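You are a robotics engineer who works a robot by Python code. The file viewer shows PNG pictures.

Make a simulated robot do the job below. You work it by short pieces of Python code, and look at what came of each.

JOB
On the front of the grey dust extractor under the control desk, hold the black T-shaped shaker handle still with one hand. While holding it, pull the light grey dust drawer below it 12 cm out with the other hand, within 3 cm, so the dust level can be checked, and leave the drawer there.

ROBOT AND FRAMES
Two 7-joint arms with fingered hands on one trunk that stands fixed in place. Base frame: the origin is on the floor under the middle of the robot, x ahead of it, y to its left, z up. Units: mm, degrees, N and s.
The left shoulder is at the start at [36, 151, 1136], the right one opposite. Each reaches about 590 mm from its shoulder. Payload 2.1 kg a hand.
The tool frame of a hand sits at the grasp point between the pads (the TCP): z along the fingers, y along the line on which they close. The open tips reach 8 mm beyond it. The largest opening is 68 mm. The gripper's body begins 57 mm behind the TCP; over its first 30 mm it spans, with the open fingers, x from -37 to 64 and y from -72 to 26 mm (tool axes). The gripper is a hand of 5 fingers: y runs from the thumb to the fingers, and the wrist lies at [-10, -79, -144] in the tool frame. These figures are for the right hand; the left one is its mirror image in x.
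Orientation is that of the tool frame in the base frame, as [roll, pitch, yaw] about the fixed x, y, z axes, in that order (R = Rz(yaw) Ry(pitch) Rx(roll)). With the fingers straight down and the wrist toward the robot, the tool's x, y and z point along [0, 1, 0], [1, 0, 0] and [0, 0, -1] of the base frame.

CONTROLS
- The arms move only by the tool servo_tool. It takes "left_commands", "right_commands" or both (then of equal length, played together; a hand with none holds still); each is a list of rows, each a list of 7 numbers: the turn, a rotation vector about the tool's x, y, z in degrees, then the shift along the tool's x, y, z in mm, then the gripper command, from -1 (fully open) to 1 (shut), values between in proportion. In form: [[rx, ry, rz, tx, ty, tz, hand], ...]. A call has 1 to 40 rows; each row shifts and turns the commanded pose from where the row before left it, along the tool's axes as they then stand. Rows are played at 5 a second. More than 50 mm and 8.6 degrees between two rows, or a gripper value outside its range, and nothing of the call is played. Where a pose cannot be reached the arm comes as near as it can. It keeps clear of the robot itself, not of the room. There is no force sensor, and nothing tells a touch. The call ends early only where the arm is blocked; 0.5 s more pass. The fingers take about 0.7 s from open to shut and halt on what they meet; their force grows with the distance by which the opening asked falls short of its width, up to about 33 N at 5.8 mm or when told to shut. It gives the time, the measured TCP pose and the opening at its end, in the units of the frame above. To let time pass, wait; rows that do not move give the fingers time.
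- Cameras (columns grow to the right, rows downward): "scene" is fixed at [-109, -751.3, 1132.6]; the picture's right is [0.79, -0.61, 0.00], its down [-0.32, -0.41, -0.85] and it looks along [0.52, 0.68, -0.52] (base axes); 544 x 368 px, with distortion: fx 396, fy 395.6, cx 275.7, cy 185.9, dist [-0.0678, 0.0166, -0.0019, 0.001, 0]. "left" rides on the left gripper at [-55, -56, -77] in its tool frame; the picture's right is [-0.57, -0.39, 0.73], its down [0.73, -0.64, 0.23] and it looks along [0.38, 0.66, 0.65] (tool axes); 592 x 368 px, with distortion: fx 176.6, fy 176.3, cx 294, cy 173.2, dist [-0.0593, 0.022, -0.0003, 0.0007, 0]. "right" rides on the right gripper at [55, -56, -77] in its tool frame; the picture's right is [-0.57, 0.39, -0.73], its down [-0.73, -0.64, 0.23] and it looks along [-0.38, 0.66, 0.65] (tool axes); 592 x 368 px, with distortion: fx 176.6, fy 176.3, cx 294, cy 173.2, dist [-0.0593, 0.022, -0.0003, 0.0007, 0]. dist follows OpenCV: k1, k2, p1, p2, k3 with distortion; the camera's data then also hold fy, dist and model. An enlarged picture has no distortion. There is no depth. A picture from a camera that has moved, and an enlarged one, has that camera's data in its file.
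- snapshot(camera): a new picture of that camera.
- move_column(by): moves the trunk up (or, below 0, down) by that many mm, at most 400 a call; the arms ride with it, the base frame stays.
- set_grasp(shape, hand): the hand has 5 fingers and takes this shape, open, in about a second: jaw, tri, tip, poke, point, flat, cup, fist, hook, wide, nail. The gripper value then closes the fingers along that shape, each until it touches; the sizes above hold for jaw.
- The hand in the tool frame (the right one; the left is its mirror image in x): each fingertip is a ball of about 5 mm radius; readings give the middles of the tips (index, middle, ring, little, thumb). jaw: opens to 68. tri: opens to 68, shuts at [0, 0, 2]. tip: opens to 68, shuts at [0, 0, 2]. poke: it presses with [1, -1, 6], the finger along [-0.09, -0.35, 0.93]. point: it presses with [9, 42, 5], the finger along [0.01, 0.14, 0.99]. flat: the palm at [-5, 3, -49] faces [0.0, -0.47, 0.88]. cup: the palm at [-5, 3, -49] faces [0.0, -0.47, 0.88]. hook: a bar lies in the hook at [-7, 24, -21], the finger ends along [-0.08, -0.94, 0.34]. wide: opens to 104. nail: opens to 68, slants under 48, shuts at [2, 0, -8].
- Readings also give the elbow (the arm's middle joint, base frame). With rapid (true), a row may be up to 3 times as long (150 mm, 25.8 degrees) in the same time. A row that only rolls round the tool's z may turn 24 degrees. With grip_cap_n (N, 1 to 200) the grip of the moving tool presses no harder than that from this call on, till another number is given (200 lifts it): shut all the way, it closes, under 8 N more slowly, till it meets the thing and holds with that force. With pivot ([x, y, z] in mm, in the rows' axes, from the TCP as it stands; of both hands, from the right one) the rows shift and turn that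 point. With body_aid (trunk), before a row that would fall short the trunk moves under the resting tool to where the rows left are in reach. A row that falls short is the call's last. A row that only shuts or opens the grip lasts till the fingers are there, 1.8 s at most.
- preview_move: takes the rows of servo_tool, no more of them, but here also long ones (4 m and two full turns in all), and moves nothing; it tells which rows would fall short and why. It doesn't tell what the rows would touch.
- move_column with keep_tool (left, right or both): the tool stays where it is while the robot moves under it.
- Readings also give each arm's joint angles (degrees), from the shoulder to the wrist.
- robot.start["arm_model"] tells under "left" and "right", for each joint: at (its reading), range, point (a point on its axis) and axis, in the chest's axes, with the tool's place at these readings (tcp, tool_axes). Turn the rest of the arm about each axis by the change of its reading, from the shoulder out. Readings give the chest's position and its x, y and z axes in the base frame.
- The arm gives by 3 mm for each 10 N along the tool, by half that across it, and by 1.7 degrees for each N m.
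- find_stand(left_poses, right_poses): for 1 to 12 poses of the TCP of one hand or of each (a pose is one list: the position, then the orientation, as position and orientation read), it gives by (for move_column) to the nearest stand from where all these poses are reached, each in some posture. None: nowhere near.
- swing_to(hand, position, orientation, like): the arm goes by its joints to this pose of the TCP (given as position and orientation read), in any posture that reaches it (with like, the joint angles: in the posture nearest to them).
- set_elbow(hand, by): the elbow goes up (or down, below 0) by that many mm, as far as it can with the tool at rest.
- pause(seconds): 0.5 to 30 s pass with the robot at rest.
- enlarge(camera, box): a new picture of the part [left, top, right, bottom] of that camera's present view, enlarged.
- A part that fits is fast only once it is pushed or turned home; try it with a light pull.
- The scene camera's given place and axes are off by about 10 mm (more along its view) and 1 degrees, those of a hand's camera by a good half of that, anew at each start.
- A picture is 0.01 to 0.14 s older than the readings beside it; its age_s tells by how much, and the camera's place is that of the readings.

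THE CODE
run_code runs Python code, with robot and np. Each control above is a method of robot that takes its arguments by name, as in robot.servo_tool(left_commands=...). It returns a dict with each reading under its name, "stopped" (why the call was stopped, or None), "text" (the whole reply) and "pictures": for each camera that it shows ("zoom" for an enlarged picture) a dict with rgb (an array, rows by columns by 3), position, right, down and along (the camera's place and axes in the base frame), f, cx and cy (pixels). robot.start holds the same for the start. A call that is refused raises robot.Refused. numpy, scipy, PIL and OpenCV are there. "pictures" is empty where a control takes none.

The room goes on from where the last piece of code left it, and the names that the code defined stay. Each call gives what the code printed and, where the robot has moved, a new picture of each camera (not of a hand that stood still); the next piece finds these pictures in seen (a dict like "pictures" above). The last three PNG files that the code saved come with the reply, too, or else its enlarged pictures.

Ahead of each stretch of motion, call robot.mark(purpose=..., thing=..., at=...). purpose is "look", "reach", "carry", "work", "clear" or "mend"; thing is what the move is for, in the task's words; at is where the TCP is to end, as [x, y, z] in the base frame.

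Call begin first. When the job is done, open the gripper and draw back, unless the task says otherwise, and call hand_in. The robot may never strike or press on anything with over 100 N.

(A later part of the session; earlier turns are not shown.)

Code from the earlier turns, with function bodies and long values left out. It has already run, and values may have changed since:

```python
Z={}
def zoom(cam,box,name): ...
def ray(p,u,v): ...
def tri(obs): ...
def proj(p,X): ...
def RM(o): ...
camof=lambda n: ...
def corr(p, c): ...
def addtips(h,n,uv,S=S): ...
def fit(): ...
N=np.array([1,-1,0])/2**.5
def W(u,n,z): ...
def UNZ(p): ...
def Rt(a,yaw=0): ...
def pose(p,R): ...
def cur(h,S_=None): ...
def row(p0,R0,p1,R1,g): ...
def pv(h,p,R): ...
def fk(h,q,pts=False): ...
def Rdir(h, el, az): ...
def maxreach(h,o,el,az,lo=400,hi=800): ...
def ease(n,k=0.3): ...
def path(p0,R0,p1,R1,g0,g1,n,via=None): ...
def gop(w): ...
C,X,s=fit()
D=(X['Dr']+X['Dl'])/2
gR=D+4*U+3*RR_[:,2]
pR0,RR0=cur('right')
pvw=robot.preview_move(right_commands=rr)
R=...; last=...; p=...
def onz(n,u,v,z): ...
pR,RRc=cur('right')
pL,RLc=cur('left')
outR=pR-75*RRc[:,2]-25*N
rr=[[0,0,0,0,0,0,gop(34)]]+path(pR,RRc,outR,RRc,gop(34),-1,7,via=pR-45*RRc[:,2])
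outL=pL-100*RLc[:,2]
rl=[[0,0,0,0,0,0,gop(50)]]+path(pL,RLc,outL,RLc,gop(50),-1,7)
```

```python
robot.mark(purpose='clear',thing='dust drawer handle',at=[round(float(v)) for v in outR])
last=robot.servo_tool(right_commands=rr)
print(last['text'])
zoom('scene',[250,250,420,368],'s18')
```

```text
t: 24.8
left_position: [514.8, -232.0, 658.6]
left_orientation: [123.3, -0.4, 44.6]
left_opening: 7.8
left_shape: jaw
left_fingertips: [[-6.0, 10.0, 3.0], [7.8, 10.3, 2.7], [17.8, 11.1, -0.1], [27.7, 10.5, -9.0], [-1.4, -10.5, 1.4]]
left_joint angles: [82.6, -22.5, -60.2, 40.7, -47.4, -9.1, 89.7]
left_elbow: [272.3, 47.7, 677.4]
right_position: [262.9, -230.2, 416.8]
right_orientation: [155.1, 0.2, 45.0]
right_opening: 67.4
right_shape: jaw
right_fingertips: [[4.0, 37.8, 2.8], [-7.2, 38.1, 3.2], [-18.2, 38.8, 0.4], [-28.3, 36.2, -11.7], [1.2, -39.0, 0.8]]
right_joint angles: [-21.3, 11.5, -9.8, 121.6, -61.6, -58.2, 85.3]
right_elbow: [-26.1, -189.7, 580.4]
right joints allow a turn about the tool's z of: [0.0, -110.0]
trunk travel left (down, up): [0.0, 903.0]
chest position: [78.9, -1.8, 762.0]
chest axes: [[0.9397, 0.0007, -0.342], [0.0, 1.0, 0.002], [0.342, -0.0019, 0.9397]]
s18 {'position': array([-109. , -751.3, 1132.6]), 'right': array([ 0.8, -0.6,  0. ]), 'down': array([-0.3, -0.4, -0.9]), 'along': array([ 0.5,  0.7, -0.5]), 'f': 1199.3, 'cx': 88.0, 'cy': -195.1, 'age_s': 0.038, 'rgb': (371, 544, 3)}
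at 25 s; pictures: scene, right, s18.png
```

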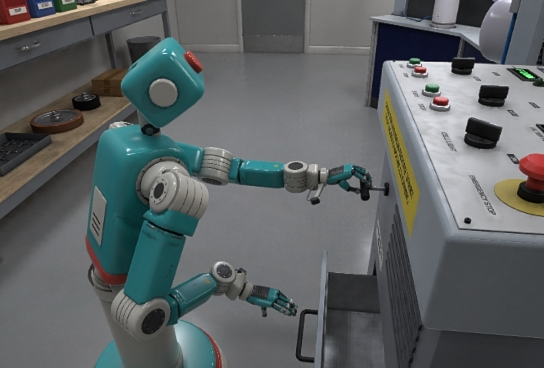

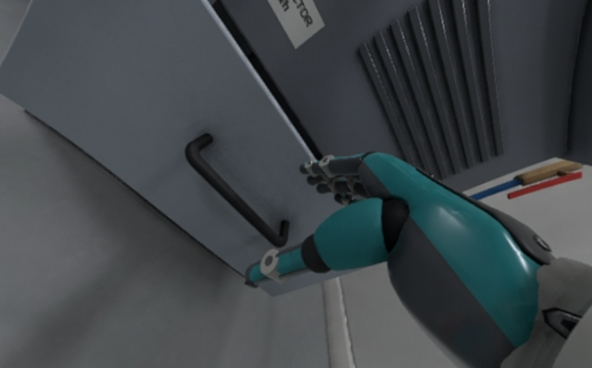

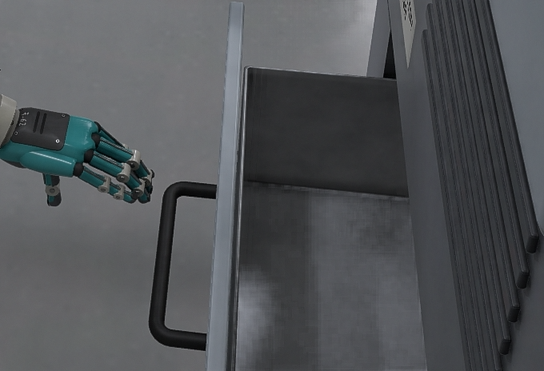

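```python
robot.mark(purpose='clear',thing='black T-shaped shaker handle',at=[round(float(v)) for v in outL])
last=robot.servo_tool(left_commands=rl)
print(last['text'])
zoom('scene',[320,150,440,240],'s19')
zoom('scene',[250,250,420,368],'s20')
```

```text
t: 27.7
left_position: [455.5, -172.6, 714.8]
left_orientation: [123.8, 0.0, 44.6]
left_opening: 62.9
left_shape: jaw
left_fingertips: [[-3.8, 38.7, 1.5], [7.0, 39.0, 3.3], [18.8, 38.5, 1.7], [28.0, 36.7, -12.4], [0.0, -37.0, 1.8]]
left_joint angles: [101.9, 6.8, -87.6, 95.5, -10.3, -43.0, 90.4]
left_elbow: [312.2, 150.9, 727.1]
right_position: [262.9, -230.0, 416.9]
right_orientation: [155.1, 0.2, 45.0]
right_opening: 67.4
right_shape: jaw
right_fingertips: [[4.0, 37.8, 2.8], [-7.2, 38.1, 3.2], [-18.2, 38.8, 0.4], [-28.3, 36.2, -11.7], [1.2, -39.0, 0.8]]
right_joint angles: [-21.3, 11.6, -9.7, 121.6, -61.4, -58.2, 85.3]
right_elbow: [-26.1, -189.7, 580.4]
left joints allow a turn about the tool's z of: [150.0, -120.0]
trunk travel left (down, up): [0.0, 903.0]
chest position: [79.1, -0.4, 762.0]
chest axes: [[0.9398, 0.0003, -0.3418], [0.0, 1.0, 0.0009], [0.3418, -0.0008, 0.9398]]
s19 {'position': array([-109. , -751.3, 1132.6]), 'right': array([ 0.8, -0.6,  0. ]), 'down': array([-0.3, -0.4, -0.9]), 'along': array([ 0.5,  0.7, -0.5]), 'f': 1613.6, 'cx': -157.2, 'cy': 147.2, 'age_s': 0.042, 'rgb': (371, 544, 3)}
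s20 {'position': array([-109. , -751.3, 1132.6]), 'right': array([ 0.8, -0.6,  0. ]), 'down': array([-0.3, -0.4, -0.9]), 'along': array([ 0.5,  0.7, -0.5]), 'f': 1199.3, 'cx': 88.0, 'cy': -195.1, 'age_s': 0.042, 'rgb': (371, 544, 3)}
at 28 s; pictures: scene, left, s19.png, s20.png
```

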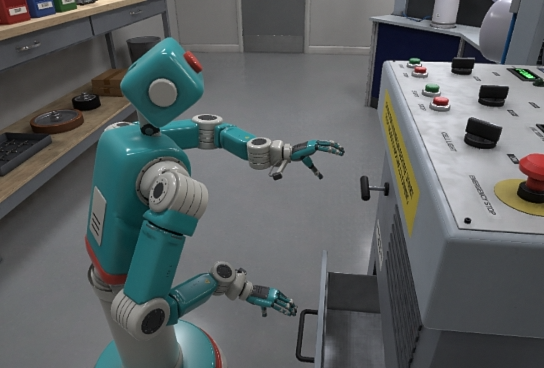

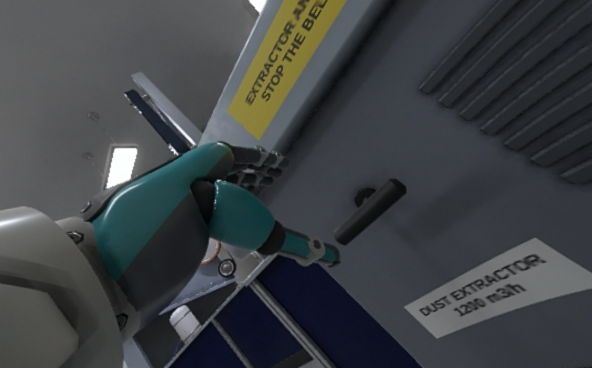

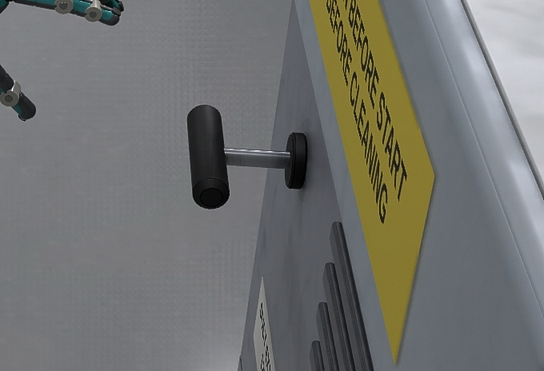

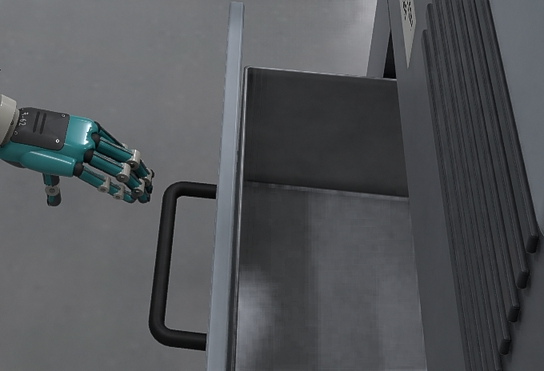

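Request:
hand_in()

```text
Handed in.
```

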